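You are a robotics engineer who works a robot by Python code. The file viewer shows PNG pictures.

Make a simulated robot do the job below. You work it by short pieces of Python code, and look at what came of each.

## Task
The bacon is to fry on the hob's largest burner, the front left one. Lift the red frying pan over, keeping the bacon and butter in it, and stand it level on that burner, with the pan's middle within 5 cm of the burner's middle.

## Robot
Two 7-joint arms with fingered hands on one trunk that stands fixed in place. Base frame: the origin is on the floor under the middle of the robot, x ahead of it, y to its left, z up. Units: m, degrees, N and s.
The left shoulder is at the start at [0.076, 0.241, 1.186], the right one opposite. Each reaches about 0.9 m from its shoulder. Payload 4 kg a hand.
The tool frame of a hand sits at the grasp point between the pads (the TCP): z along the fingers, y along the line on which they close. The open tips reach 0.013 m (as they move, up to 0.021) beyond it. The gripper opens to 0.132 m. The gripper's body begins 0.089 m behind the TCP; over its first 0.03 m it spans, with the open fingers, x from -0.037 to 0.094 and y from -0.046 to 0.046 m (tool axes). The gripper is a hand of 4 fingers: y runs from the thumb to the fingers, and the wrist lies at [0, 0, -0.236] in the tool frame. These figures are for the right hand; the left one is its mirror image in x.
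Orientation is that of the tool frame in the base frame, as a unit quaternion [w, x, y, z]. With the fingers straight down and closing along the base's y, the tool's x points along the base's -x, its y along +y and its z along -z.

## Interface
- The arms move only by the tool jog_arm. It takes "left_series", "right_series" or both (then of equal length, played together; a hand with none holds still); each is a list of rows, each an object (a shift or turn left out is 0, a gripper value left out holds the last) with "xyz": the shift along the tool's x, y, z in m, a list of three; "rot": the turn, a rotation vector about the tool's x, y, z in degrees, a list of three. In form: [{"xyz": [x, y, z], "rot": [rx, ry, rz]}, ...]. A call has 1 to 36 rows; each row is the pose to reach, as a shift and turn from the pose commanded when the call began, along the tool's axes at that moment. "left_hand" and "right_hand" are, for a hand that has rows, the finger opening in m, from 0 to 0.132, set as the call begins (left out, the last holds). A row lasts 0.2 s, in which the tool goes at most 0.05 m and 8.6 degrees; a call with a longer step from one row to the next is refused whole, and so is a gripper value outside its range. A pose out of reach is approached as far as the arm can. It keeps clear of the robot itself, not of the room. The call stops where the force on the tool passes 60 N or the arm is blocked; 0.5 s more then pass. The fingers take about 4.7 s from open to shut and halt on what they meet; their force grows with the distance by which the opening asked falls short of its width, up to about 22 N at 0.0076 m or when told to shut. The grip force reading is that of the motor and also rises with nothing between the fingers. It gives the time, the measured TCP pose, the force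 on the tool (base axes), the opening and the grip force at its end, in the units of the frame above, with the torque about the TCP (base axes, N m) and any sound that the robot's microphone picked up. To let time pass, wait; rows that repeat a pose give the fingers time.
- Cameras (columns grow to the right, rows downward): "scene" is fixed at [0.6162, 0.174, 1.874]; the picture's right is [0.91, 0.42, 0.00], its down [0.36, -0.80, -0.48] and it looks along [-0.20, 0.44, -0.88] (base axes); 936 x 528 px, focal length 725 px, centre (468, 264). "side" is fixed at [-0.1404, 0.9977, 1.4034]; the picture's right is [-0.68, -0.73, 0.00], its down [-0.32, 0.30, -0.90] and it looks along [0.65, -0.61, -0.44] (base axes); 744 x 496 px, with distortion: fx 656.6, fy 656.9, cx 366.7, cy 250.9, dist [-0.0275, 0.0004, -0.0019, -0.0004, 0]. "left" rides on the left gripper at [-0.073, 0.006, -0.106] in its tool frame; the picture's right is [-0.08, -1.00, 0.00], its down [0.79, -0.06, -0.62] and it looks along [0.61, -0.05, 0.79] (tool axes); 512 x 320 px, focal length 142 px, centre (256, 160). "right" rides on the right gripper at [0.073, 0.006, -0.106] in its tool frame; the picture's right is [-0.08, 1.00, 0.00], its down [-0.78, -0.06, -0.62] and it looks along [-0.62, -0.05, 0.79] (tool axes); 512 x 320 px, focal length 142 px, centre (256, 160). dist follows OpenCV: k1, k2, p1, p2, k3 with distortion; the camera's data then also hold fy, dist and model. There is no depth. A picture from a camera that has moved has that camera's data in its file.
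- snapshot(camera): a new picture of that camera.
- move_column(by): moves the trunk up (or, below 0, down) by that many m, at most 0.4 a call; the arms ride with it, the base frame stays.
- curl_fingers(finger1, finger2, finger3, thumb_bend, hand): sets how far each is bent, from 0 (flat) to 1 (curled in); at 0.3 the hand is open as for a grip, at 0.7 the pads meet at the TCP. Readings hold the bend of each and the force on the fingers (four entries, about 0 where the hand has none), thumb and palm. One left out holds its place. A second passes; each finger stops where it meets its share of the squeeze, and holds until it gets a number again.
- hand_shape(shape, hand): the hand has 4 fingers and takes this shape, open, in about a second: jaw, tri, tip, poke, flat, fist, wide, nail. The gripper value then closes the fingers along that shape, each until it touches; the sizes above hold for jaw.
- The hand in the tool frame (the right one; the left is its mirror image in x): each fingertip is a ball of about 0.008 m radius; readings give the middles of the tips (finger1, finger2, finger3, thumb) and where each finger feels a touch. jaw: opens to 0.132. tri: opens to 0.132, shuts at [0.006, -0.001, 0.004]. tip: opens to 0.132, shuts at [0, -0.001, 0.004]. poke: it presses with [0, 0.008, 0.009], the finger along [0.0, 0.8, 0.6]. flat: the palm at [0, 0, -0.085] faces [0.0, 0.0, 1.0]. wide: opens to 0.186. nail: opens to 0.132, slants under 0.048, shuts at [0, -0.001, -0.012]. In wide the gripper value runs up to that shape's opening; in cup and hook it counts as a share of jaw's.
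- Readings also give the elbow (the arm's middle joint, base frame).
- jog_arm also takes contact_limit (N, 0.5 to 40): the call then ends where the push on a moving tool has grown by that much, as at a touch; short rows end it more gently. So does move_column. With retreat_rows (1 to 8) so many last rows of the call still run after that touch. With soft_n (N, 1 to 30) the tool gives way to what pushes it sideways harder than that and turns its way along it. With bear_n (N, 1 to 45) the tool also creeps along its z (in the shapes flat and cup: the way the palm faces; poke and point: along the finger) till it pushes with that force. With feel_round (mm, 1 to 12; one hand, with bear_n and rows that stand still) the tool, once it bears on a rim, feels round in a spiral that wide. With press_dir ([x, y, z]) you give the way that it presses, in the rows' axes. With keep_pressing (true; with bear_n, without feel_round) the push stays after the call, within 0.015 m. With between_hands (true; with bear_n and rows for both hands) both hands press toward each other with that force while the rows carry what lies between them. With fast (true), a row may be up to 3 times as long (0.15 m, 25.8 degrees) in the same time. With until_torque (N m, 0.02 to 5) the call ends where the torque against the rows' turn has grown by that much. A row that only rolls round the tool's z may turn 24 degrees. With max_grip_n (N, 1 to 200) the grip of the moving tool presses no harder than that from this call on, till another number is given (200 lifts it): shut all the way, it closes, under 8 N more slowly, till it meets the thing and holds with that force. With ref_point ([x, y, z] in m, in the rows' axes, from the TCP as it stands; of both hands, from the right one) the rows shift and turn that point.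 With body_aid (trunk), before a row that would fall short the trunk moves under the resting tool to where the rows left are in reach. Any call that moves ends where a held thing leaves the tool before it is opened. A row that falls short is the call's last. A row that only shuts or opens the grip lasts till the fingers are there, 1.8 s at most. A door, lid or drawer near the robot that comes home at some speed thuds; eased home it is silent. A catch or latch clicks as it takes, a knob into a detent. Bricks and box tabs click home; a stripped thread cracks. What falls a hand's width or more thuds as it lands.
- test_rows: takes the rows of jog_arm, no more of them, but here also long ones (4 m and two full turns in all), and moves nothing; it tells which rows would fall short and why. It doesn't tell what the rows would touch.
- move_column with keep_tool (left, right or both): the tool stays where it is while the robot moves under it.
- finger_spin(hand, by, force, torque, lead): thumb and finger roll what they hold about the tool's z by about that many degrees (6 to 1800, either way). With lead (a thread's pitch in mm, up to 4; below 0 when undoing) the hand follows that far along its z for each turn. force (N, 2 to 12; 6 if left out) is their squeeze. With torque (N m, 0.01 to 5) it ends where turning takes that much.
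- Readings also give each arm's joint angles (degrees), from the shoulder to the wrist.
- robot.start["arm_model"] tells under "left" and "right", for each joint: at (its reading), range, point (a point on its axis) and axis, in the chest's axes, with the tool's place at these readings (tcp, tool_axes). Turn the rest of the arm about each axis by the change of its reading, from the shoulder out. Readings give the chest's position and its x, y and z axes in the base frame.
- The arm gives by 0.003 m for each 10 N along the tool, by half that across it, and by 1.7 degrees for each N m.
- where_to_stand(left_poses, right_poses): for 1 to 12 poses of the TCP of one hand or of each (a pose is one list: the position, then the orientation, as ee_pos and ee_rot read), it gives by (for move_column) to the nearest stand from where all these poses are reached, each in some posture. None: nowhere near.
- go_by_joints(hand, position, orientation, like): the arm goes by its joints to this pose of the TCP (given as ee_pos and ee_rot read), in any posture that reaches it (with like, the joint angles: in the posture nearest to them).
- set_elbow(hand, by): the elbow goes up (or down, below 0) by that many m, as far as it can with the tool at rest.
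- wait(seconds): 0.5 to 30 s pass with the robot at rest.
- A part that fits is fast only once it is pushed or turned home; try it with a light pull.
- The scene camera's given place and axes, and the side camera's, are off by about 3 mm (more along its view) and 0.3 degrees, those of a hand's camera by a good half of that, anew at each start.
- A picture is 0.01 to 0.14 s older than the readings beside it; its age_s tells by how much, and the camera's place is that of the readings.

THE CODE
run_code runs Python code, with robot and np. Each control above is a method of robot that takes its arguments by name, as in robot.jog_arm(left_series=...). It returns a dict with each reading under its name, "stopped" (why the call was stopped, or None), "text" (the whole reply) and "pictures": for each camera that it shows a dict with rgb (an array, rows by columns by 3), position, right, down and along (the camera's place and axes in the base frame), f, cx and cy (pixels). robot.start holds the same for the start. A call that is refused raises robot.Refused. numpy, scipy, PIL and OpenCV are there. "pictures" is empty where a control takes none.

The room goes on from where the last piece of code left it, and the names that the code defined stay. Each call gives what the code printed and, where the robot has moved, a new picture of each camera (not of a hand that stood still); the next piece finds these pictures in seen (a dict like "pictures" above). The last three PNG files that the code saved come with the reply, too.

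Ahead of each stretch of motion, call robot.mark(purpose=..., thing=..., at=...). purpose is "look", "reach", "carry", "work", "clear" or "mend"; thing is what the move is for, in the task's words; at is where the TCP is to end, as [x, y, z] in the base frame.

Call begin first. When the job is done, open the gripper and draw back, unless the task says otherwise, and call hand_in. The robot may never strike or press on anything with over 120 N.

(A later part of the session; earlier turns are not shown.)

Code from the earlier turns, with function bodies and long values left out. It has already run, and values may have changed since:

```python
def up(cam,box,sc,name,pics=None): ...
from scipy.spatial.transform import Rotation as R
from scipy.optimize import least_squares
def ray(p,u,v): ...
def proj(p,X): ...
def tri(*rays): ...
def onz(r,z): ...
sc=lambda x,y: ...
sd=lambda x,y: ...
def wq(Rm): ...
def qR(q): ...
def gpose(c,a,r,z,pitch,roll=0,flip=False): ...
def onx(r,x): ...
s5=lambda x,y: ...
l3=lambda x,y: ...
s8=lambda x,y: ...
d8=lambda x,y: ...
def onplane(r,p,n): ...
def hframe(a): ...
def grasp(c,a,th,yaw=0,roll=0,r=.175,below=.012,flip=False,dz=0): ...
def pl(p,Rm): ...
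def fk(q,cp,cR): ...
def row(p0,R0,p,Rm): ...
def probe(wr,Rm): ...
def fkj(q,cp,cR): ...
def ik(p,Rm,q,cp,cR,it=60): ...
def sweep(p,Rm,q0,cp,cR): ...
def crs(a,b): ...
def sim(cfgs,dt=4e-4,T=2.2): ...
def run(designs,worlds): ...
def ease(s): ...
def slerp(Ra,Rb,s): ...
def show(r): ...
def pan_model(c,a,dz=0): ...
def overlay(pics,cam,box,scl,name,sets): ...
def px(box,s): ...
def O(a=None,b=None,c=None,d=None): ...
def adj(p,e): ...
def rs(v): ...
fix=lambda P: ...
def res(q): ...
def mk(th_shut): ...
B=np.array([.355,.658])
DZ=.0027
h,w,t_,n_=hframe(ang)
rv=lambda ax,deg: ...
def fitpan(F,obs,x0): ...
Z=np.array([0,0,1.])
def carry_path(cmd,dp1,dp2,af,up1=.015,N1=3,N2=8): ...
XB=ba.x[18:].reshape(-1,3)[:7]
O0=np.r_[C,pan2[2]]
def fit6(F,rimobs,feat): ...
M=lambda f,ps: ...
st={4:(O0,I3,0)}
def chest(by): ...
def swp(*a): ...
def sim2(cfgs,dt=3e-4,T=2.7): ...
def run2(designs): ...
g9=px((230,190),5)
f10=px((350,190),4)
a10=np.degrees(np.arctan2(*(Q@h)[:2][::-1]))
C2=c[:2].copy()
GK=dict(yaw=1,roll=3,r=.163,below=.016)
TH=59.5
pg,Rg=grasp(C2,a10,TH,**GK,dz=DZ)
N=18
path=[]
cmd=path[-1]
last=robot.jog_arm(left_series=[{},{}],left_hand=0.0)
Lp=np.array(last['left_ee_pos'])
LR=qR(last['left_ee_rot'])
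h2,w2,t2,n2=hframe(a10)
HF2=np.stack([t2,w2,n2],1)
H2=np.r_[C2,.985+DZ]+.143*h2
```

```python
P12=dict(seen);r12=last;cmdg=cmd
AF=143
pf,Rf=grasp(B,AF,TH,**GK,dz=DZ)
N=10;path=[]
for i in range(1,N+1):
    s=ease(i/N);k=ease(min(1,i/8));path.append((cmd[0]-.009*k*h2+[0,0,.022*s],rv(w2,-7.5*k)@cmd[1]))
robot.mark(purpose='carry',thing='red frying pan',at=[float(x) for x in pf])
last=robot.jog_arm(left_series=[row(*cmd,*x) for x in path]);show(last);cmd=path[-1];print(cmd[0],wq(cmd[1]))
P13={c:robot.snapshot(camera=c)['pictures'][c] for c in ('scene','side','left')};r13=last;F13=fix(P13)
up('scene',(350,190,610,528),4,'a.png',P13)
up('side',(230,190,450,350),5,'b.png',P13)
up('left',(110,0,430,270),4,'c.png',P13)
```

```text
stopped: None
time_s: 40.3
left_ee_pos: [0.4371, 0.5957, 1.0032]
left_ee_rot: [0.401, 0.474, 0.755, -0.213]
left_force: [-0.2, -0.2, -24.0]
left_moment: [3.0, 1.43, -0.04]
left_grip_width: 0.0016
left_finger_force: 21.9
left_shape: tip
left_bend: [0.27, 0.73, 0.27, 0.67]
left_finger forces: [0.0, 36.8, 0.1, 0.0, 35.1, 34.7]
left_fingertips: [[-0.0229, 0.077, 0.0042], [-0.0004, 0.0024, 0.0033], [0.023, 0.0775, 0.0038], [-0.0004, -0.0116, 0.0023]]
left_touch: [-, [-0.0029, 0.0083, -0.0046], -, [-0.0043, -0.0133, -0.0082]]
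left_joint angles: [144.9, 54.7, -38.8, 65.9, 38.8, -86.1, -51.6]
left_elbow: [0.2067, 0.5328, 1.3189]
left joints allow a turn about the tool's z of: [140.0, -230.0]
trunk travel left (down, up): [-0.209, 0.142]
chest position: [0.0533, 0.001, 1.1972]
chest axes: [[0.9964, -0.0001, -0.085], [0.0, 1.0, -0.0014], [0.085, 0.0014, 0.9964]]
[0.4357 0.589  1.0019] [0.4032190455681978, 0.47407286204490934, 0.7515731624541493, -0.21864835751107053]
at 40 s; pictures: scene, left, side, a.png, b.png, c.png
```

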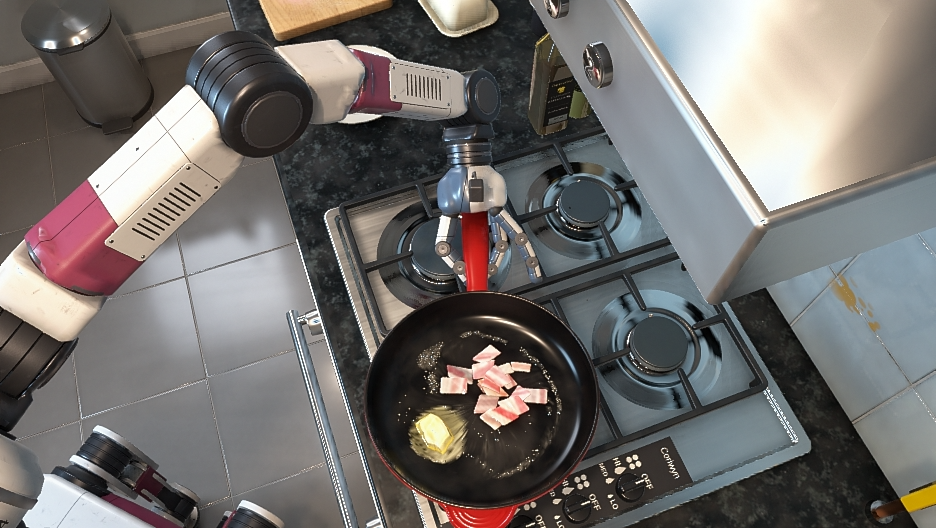

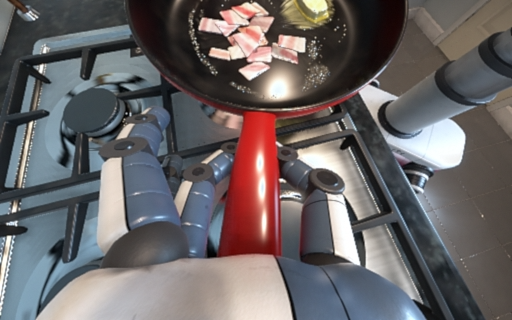

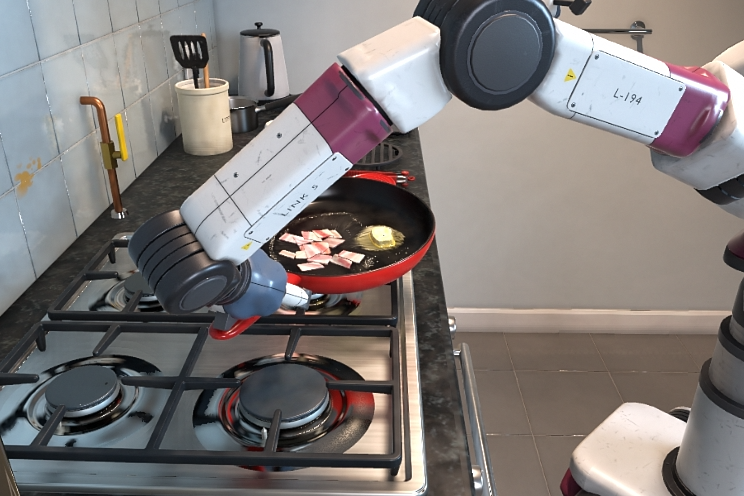

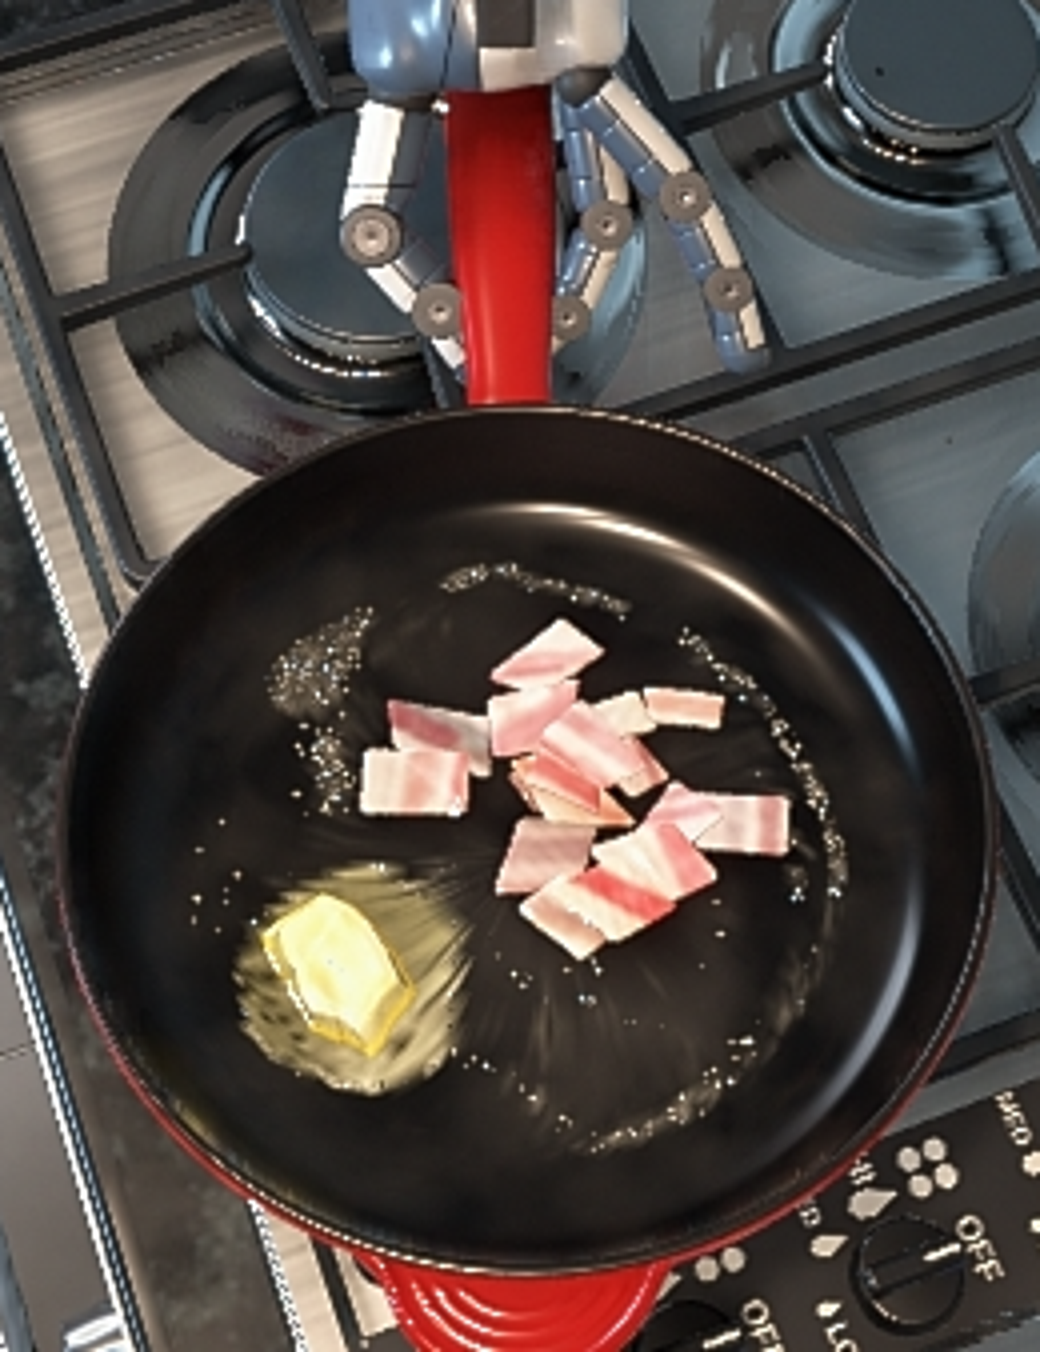

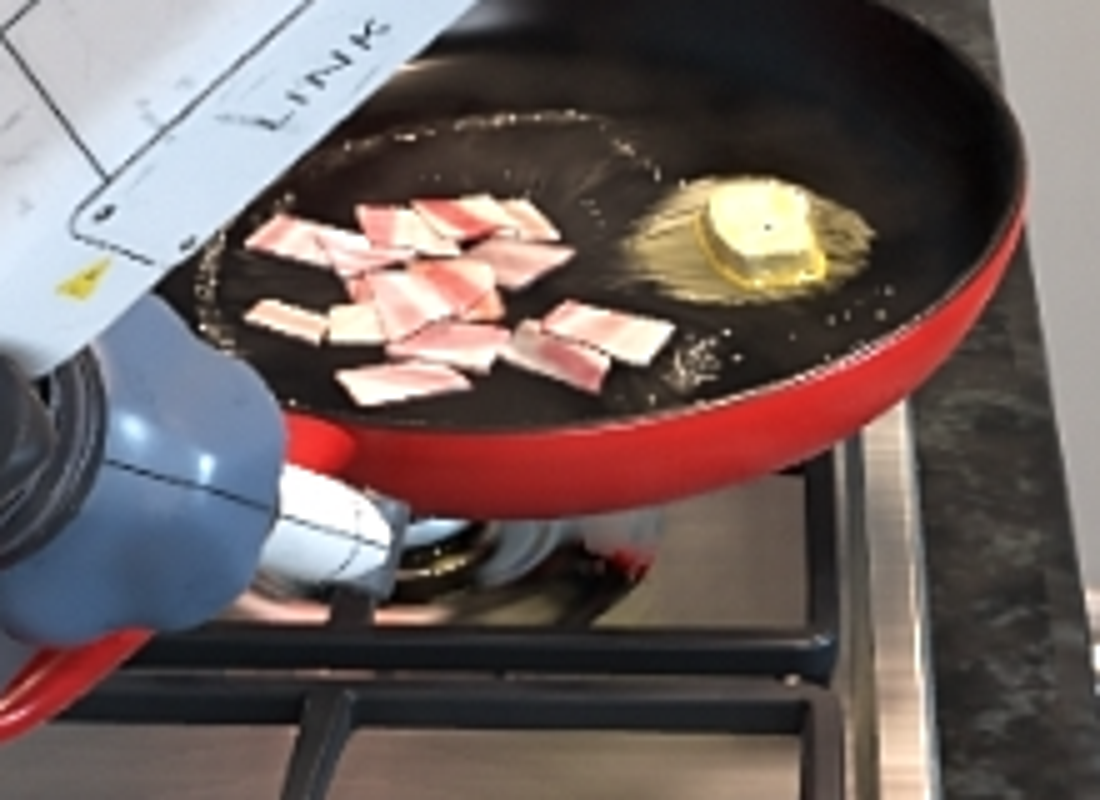

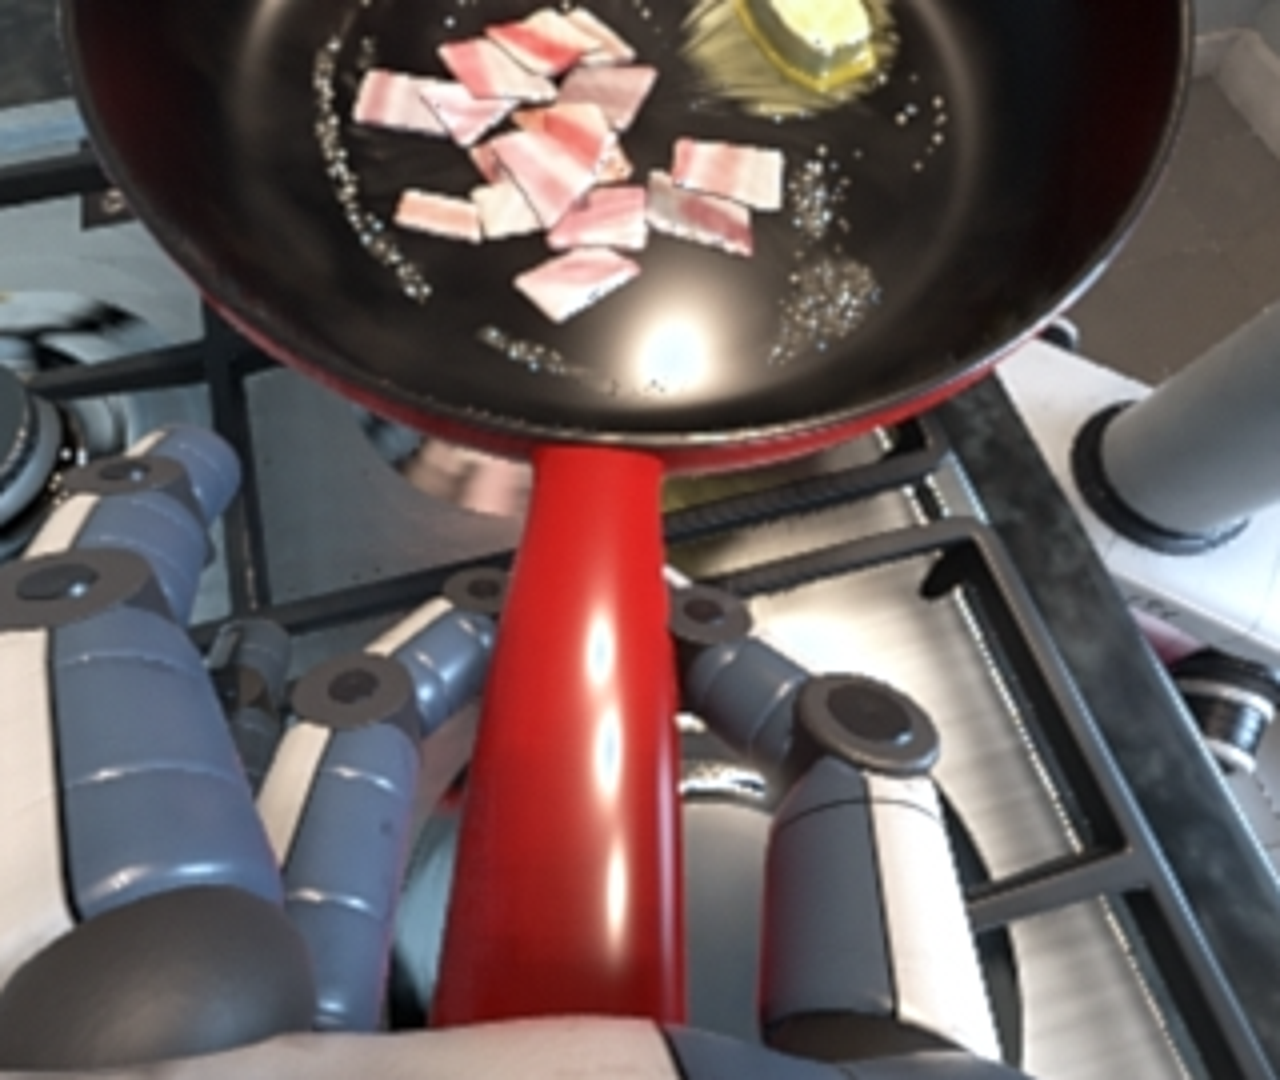

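```python
fd=px((110,0),4)
st[13]=fit6(F13,{'left':M(fd,[(66,20),(105,165),(200,285),(350,385),(500,428),(660,440),(820,423),(980,364),(1110,252),(1180,100)]),'side':M(g9,[(930,25),(1020,160),(950,295),(780,380),(600,423),(420,429)]),
 'scene':M(f10,[(520,407),(720,445),(900,585),(994,820),(940,1060),(780,1218),(540,1272),(290,1215),(115,1040),(63,850),(130,625),(300,460)])},
  {'left':M(fd,[(641,268),(555,321),(514,283),(783,152),(779,210),(353,121),(369,71)]),'scene':M(f10,[(490,678),(562,618),(605,652),(361,813),(363,750),(789,798),(786,855)]),'side':M(g9,[(472,387),(358,407),(334,372),(676,326),(644,367),(245,246),(278,213)])})
c,Q,e=st[13];a13=np.degrees(np.arctan2(*(Q@h)[:2][::-1]));pn=Q[:,2];print(c,pn,a13,e,np.degrees(np.arcsin([pn@h2,pn@w2])))
Lp=np.array(last['left_ee_pos']);LR=qR(last['left_ee_rot'])
lev=np.cross(pn,Z);lev=lev/np.linalg.norm(lev)*np.arccos(pn[2])
N=26;path=[];cend=np.r_[B,.9929+.035]
for i in range(1,N+1):
    s=ease(i/N);k=ease(min(1,i/10));Qs=rv(Z,(AF-a13)*s)@R.from_rotvec(lev*k).as_matrix()
    cc=c+(cend-c)*s+[0,0,.008*np.sin(np.pi*s)]
    path.append((cc+Qs@(cmd[0]-c),Qs@cmd[1]))
rows=[row(*cmd,*x) for x in path]
print(path[-1][0],path[-1][0]-.236*path[-1][1][:,2])
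print(robot.test_rows(left_series=rows+[row(*cmd,path[-1][0]-[0,0,.04],path[-1][1])])['text'])
```

```text
[0.5114 0.4435 1.0309] [-0.0551  0.081   0.9952] 116.28030017860706 0.6774488725612584 [ 5.5676 -0.7685]
[0.2202 0.7549 1.0151] [0.0732 0.8555 1.1699]
every row is in reach
left fingertips at the last pose, as now bent (base frame): [[0.28, 0.806, 0.993], [0.223, 0.756, 0.973], [0.257, 0.825, 0.958], [0.215, 0.744, 0.972]]
at 40 s; pictures: scene, side
```

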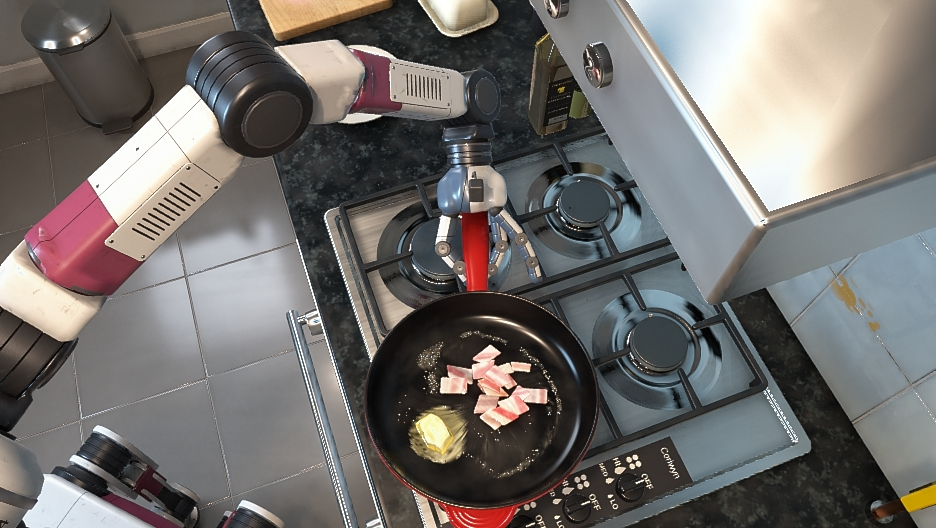

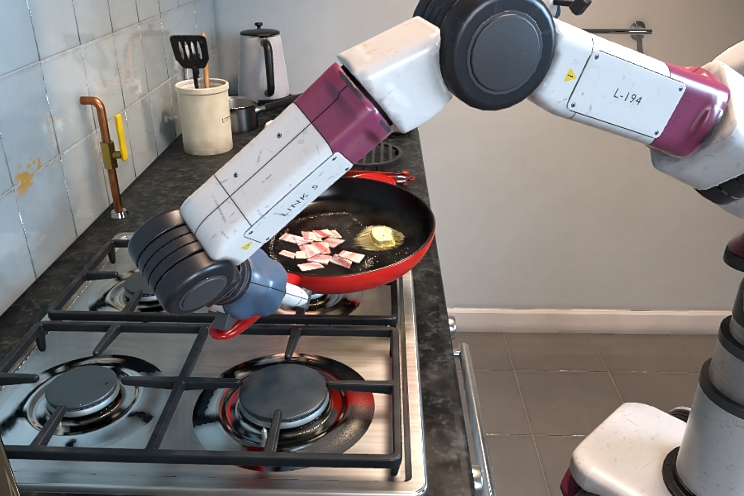

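```python
robot.mark(purpose='carry',thing='red frying pan',at=[float(x) for x in path[-1][0]-[0,0,.035]])
last=robot.jog_arm(left_series=rows);show(last);cmd=path[-1];print(cmd[0],wq(cmd[1]))
P14={c:robot.snapshot(camera=c)['pictures'][c] for c in ('scene','side','left')};r14=last;F14=fix(P14)
up('scene',(290,70,590,350),4,'a.png',P14)
up('left',(110,0,430,270),4,'c.png',P14)
```

```text
stopped: None
time_s: 46.2
left_ee_pos: [0.2197, 0.7566, 1.013]
left_ee_rot: [0.384, 0.283, 0.87, -0.123]
left_force: [0.2, 0.1, -24.4]
left_moment: [2.07, 2.78, 0.0]
left_grip_width: 0.0
left_finger_force: 22.3
left_shape: tip
left_bend: [0.27, 0.72, 0.27, 0.68]
left_finger forces: [0.0, 38.6, 0.0, 0.0, 34.5, 36.3]
left_fingertips: [[-0.0229, 0.077, 0.0042], [0.0002, 0.0031, 0.0036], [0.023, 0.0775, 0.0038], [-0.0004, -0.0116, 0.0023]]
left_touch: [-, [-0.003, 0.0102, -0.0052], -, [-0.0046, -0.0132, -0.0082]]
left_joint angles: [142.9, 66.5, -82.8, 53.3, 66.5, -102.8, -55.4]
left_elbow: [0.1387, 0.5691, 1.2941]
left joints allow a turn about the tool's z of: [120.0, -230.0]
trunk travel left (down, up): [-0.224, 0.127]
chest position: [0.0462, 0.0011, 1.213]
chest axes: [[0.9981, -0.0001, -0.0616], [0.0, 1.0, -0.0018], [0.0616, 0.0018, 0.9981]]
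[0.2202 0.7549 1.0151] [0.3994116602203635, 0.29265057878287487, 0.8615928488102886, -0.11173060143502496]
at 46 s; pictures: scene, left, side, a.png, c.png
```

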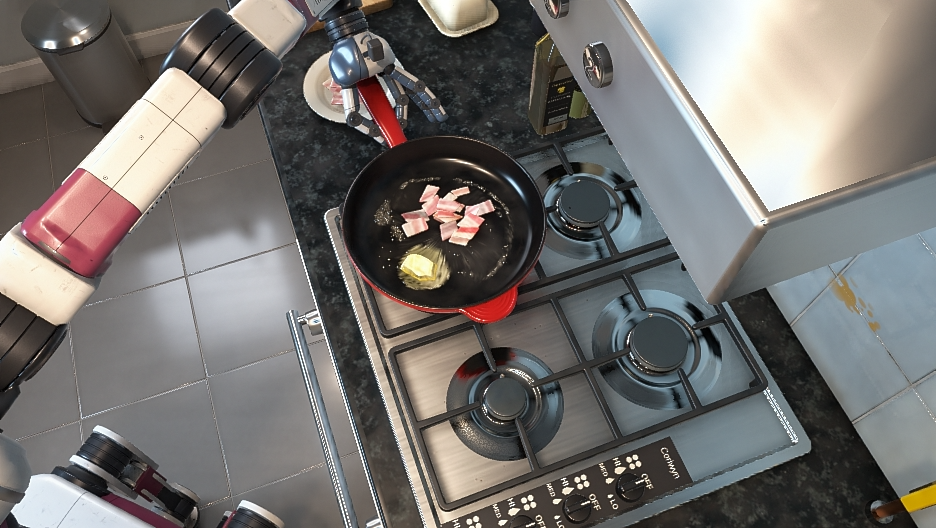

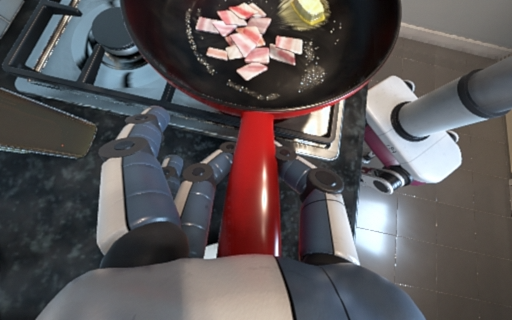

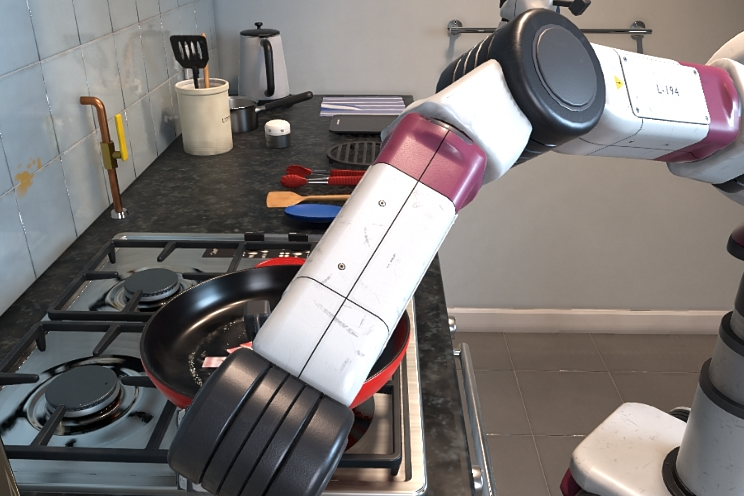

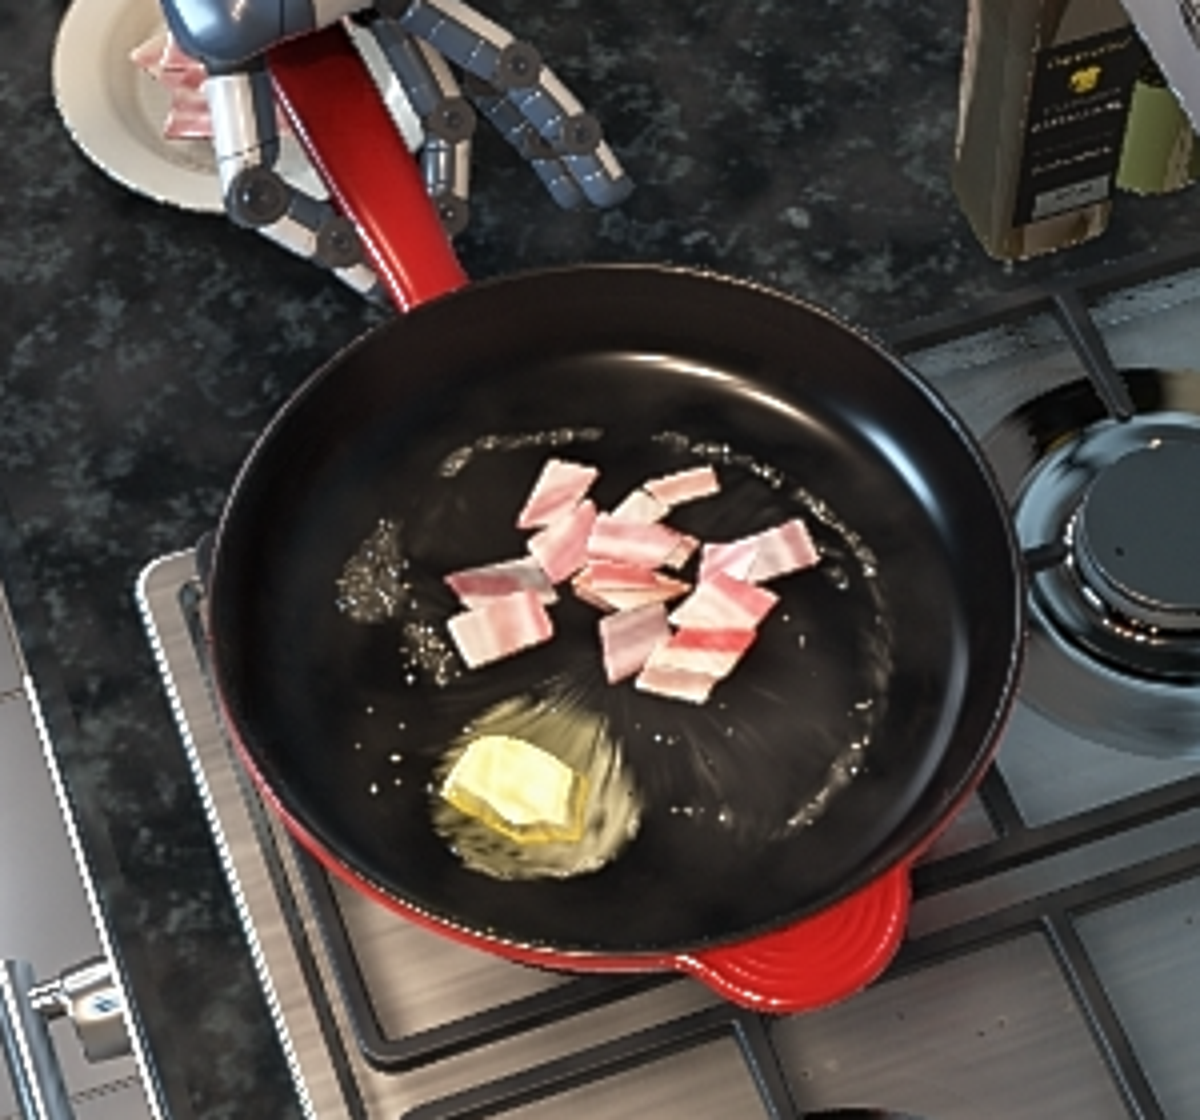

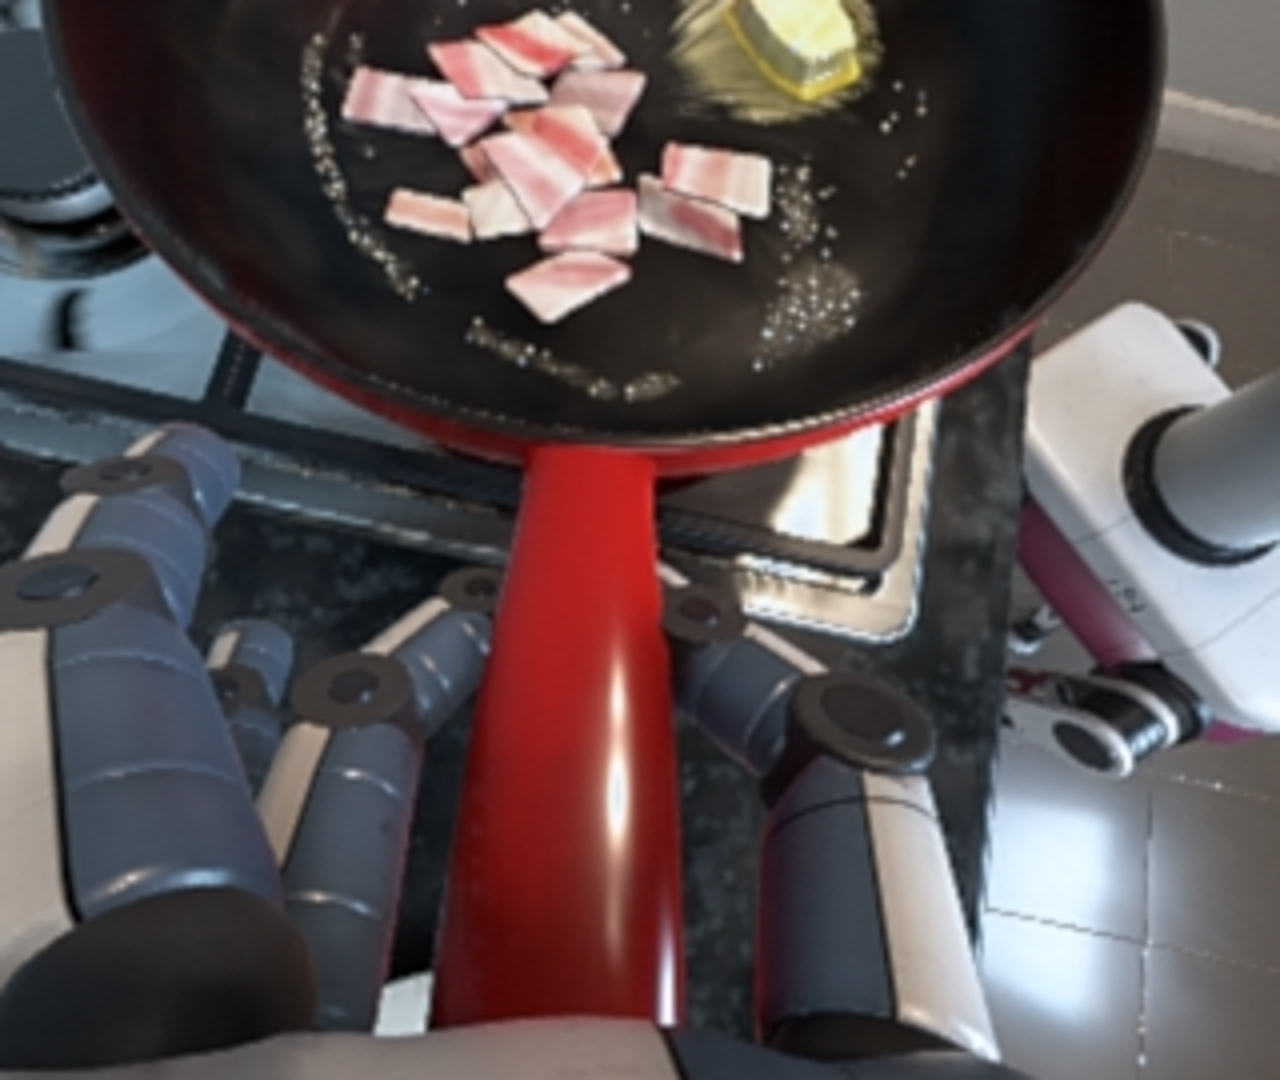

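```python
f14=px((290,70),4)
def fit6b(F,rimobs,feat,x0):
    a=np.linspace(0,2*np.pi,1500);rim0=.1416*np.stack([np.cos(a),np.sin(a),0*a],1)
    def r_(q):
        Q=R.from_rotvec(q[3:]).as_matrix();rim=q[:3]+rim0@Q.T;out=[]
        for c,us in rimobs.items():
            U=proj(F[c],rim)
            for u in us:
                i=min(np.argmin(((U-u)**2).sum(1)),1498);t=U[i+1]-U[i];t/=np.linalg.norm(t);d=u-U[i];out.append(t[0]*d[1]-t[1]*d[0])
        for c,us in feat.items():
            for X,u in zip(XB,us):
                if u is not None: out+=list(proj(F[c],q[:3]+Q@(X-O0))[0]-u)
        return out
    o=least_squares(r_,x0,x_scale=[.01]*3+[.05]*3,loss='soft_l1')
    return o.x[:3],R.from_rotvec(o.x[3:]).as_matrix(),np.std(o.fun)
st[14]=fit6b(F14,{'left':M(fd,[(50,20),(95,165),(200,288),(350,385),(500,428),(660,441),(820,421),(980,354),(1100,236),(1160,80)]),
 'scene':M(f14,[(620,266),(800,300),(950,410),(1022,590),(990,750),(860,893),(620,952),(430,912),(280,795),(213,620),(260,445),(380,328)])},
  {'left':M(fd,[(633,271),(547,323),(505,283),(771,158),(767,217),(341,118),(358,68)]),'scene':M(f14,[(517,526),(552,459),(600,470),(469,669),(447,621),(802,519),(821,561)])},np.r_[B,1.02,0,0,.77])
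c,Q,e=st[14];a14=np.degrees(np.arctan2(*(Q@h)[:2][::-1]));pn=Q[:,2];h3,w3,t3,n3=hframe(a14);print(c,pn,a14,e,np.degrees(np.arcsin([pn@h3,pn@w3])),'base',c-.048*pn)
Lp=np.array(last['left_ee_pos']);LR=qR(last['left_ee_rot'])
lev=np.cross(pn,Z);lev=lev/np.linalg.norm(lev)*np.arccos(pn[2]);QL=R.from_rotvec(lev).as_matrix()
pset=np.r_[B,.9929]+QL@(Lp-c);Rset=QL@LR
print(pset,'cmd->set',np.degrees(R.from_matrix(Rset@cmd[1].T).as_rotvec())@np.stack([h3,w3,Z],1))
```

```text
[0.3598 0.6564 1.0212] [0.0273 0.0091 0.9996] 143.4102045340576 0.6212839178345876 [-0.9451  1.3501] base [0.3585 0.656  0.9732]
[0.2152 0.7583 0.9818] cmd->set [0.8367 0.4282 0.52  ]
at 46 s; pictures: none, as the robot has not moved
```

```python
tgt=pset+[0,-.001,-.002];N=12;path=[]
for i in range(1,N+1):
    s=ease(i/N);k=ease(min(1,i/7));path.append((cmd[0]+(tgt-cmd[0])*[k,k,s],slerp(cmd[1],Rset,k)))
robot.mark(purpose='carry',thing='red frying pan',at=[float(x) for x in tgt])
last=robot.jog_arm(left_series=[row(*cmd,*x) for x in path]);show(last);cmd=path[-1];print(cmd[0],wq(cmd[1]))
```

```text
stopped: None
time_s: 48.9
left_ee_pos: [0.2137, 0.7614, 0.9802]
left_ee_rot: [0.401, 0.284, 0.863, -0.117]
left_force: [-1.2, 1.0, -17.5]
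left_moment: [1.64, 2.34, -0.01]
left_grip_width: 0.0
left_finger_force: 21.8
left_shape: tip
left_bend: [0.27, 0.72, 0.27, 0.68]
left_finger forces: [0.0, 32.3, 0.0, 0.0, 30.3, 31.5]
left_fingertips: [[-0.0229, 0.077, 0.0042], [0.0003, 0.0024, 0.0039], [0.023, 0.0775, 0.0038], [-0.0004, -0.0116, 0.0023]]
left_touch: [-, [-0.0035, 0.0094, -0.0053], -, [-0.0039, -0.0122, -0.0086]]
left_joint angles: [143.1, 72.0, -78.8, 49.6, 65.0, -100.6, -56.2]
left_elbow: [0.1185, 0.5758, 1.268]
left joints allow a turn about the tool's z of: [120.0, -230.0]
trunk travel left (down, up): [-0.224, 0.127]
chest position: [0.0473, 0.0005, 1.2129]
chest axes: [[0.9981, -0.0001, -0.0608], [0.0, 1.0, -0.0014], [0.0608, 0.0014, 0.9981]]
[0.2152 0.7573 0.9798] [0.39462975326696537, 0.2864548449479815, 0.8654135182174535, -0.11519731823602121]
at 49 s; pictures: scene, left, side
```

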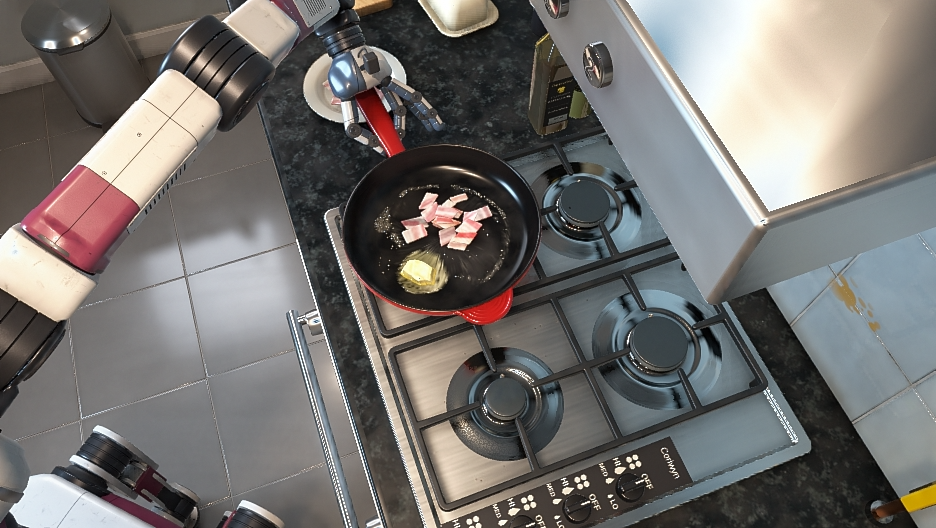

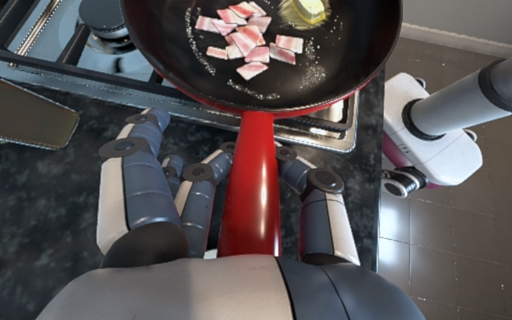

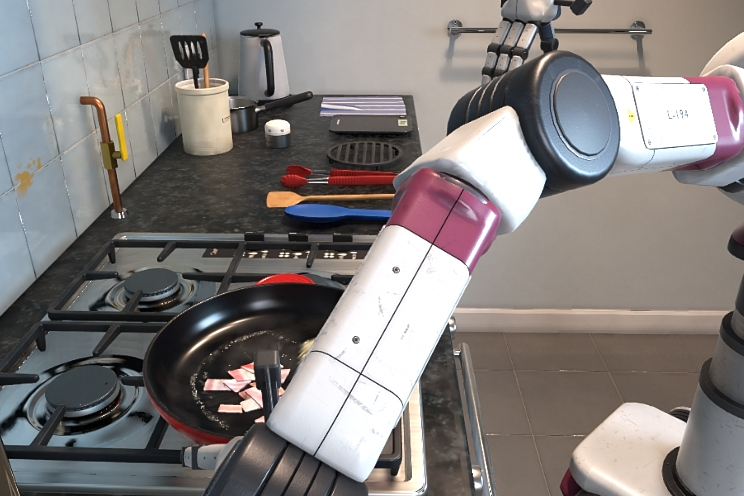

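```python
N=5;path=[(cmd[0]+np.array([0,0,-.002])*ease(i/N),rv(w3,4*ease(i/N))@cmd[1]) for i in range(1,N+1)]
last=robot.jog_arm(left_series=[row(*cmd,*x) for x in path]);show(last);cmd=path[-1];print(cmd[0],wq(cmd[1]))
```

```text
stopped: None
time_s: 50.0
left_ee_pos: [0.2145, 0.7603, 0.9808]
left_ee_rot: [0.389, 0.286, 0.868, -0.114]
left_force: [-1.2, 1.3, -8.7]
left_moment: [0.95, 1.41, 0.04]
left_grip_width: 0.0002
left_finger_force: 21.9
left_shape: tip
left_bend: [0.27, 0.73, 0.27, 0.68]
left_finger forces: [0.0, 27.0, 0.1, 0.0, 23.9, 19.5]
left_fingertips: [[-0.0229, 0.077, 0.0042], [0.0003, 0.0024, 0.0039], [0.023, 0.0775, 0.0038], [-0.0003, -0.0108, 0.0025]]
left_touch: [-, [-0.0026, 0.0084, -0.0033], -, [-0.0033, -0.0108, -0.0075]]
left_joint angles: [142.5, 70.4, -78.9, 51.5, 64.7, -99.4, -56.8]
left_elbow: [0.1238, 0.5784, 1.2714]
left joints allow a turn about the tool's z of: [120.0, -230.0]
trunk travel left (down, up): [-0.224, 0.127]
chest position: [0.0471, 0.0004, 1.2129]
chest axes: [[0.9982, 0.0, -0.0607], [-0.0001, 1.0, -0.0012], [0.0607, 0.0012, 0.9982]]
[0.2152 0.7573 0.9778] [0.3641799489125699, 0.2912617936619259, 0.8783409460787553, -0.10515091442471036]
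at 50 s; pictures: scene, side
```

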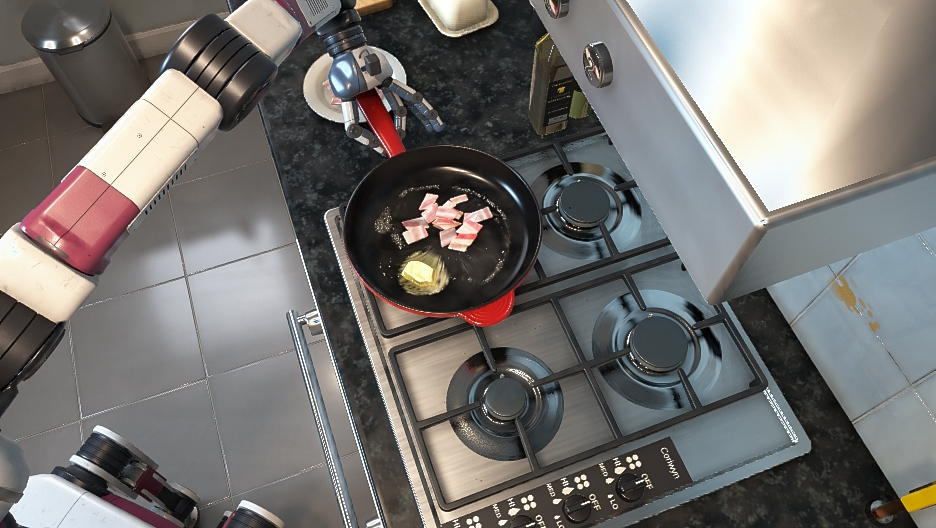

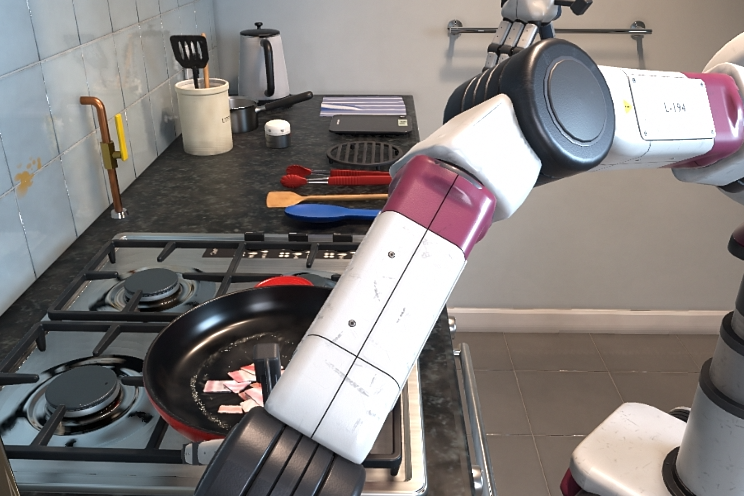

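```python
pclear=cmd[0]+np.array([-.03,-.10,.17])
robot.mark(purpose='clear',thing='red frying pan',at=[float(x) for x in pclear])
N=4;path=[(cmd[0],rv(w3,3*np.sin(np.pi/2*i/N))@cmd[1]) for i in range(1,N+1)]
path+= [path[-1]]*6
last=robot.jog_arm(left_series=[row(*cmd,*x) for x in path],left_hand=.075);show(last);cmd=path[-1];print(cmd[0],wq(cmd[1]))
```

```text
stopped: None
time_s: 52.1
left_ee_pos: [0.2145, 0.7577, 0.9761]
left_ee_rot: [0.345, 0.293, 0.887, -0.096]
left_force: [0.3, -0.2, 0.6]
left_mean force: [-0.04, 0.05, -0.06]
left_moment: [0.0, 0.02, 0.03]
left_grip_width: 0.0759
left_finger_force: 0.1
left_shape: tip
left_bend: [0.01, 0.47, 0.02, 0.47]
left_finger forces: [0.0, 0.0, 0.0, 0.1, 0.0, 0.0]
left_fingertips: [[-0.0229, 0.102, -0.0119], [-0.0004, 0.0445, 0.0066], [0.0231, 0.102, -0.0111], [-0.0009, -0.047, 0.0036]]
left_joint angles: [140.9, 65.8, -79.0, 57.6, 63.6, -94.1, -59.0]
left_elbow: [0.1499, 0.5661, 1.2909]
left joints allow a turn about the tool's z of: [120.0, -230.0]
trunk travel left (down, up): [-0.224, 0.127]
chest position: [0.0452, 0.0006, 1.2129]
chest axes: [[0.9982, 0.0, -0.0605], [0.0, 1.0, 0.0], [0.0605, 0.0, 0.9982]]
[0.2152 0.7573 0.9778] [0.34104936980710476, 0.29463443396544464, 0.8873350611454625, -0.0975313638683339]
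at 52 s; pictures: scene, left, side
```

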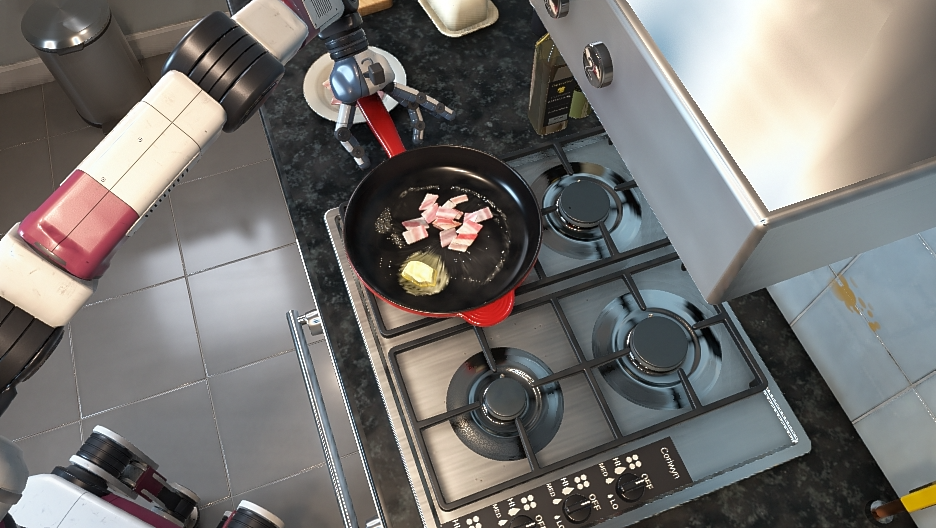

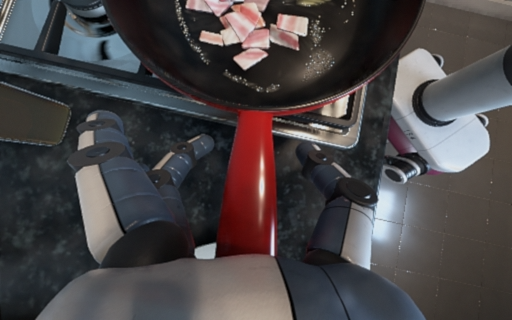

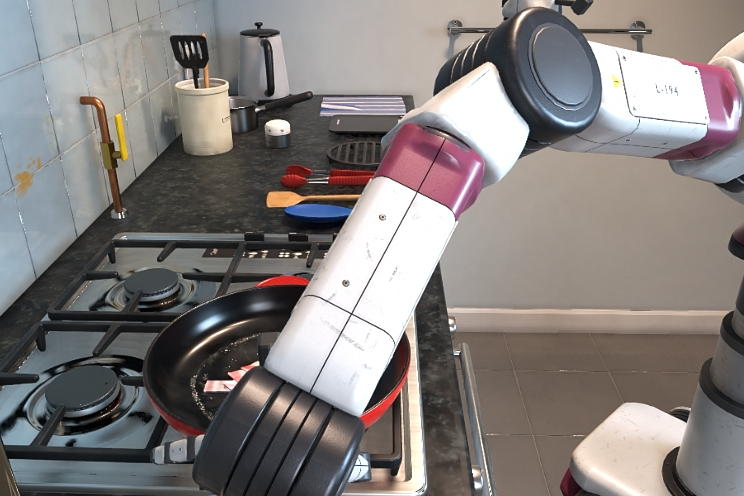

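```python
pclear=cmd[0]+np.array([-.02,-.13,.19]);ctrl=cmd[0]+np.array([0,0,.16]);N=12;path=[]
for i in range(1,N+1):
    s=ease(i/N);path.append(((1-s)**2*cmd[0]+2*s*(1-s)*ctrl+s*s*pclear,rv(w3,12*s)@cmd[1]))
rows=[row(*cmd,*x) for x in path]
tx=robot.test_rows(left_series=rows)['text'];print(tx)
if 'every row' in tx:
    robot.mark(purpose='clear',thing='red frying pan',at=[float(x) for x in pclear])
    last=robot.jog_arm(left_series=rows,left_hand=.132);show(last);cmd=path[-1]
    P15={c:robot.snapshot(camera=c)['pictures'][c] for c in ('scene','side','left')};F15=fix(P15)
    sets=[(pan_model(B,143.4,DZ-.001),'lime'),(np.array([[*B,.95]]),'cyan')]
    overlay(F15,'scene',(290,50,590,350),4,'a.png',sets)
    overlay(F15,'side',(120,250,440,496),4,'b.png',sets)
```

```text
every row is in reach
left fingertips at the last pose, as now bent (base frame): [[0.266, 0.701, 1.192], [0.224, 0.662, 1.163], [0.234, 0.725, 1.169], [0.168, 0.589, 1.162]]
stopped: None
time_s: 54.9
left_ee_pos: [0.1932, 0.6279, 1.1668]
left_ee_rot: [0.253, 0.305, 0.916, -0.065]
left_force: [0.3, 0.0, 0.7]
left_moment: [0.02, 0.01, -0.04]
left_grip_width: 0.132
left_finger_force: 0.1
left_shape: tip
left_bend: [0.01, 0.3, 0.01, 0.3]
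left_finger forces: [0.0, 0.0, 0.0, 0.0, 0.0, 0.1]
left_fingertips: [[-0.0229, 0.102, -0.0119], [-0.0004, 0.0741, 0.0051], [0.0236, 0.1031, -0.0122], [0.0004, -0.075, 0.0041]]
left_joint angles: [147.8, 25.9, -101.5, 98.1, 55.9, -97.9, -68.8]
left_elbow: [0.2338, 0.4162, 1.4556]
left joints allow a turn about the tool's z of: [110.0, -250.0]
trunk travel left (down, up): [-0.224, 0.127]
chest position: [0.0454, -0.0011, 1.2142]
chest axes: [[0.9982, 0.0, -0.0593], [0.0, 1.0, -0.0001], [0.0593, 0.0001, 0.9982]]
at 55 s; pictures: scene, left, side, a.png, b.png
```

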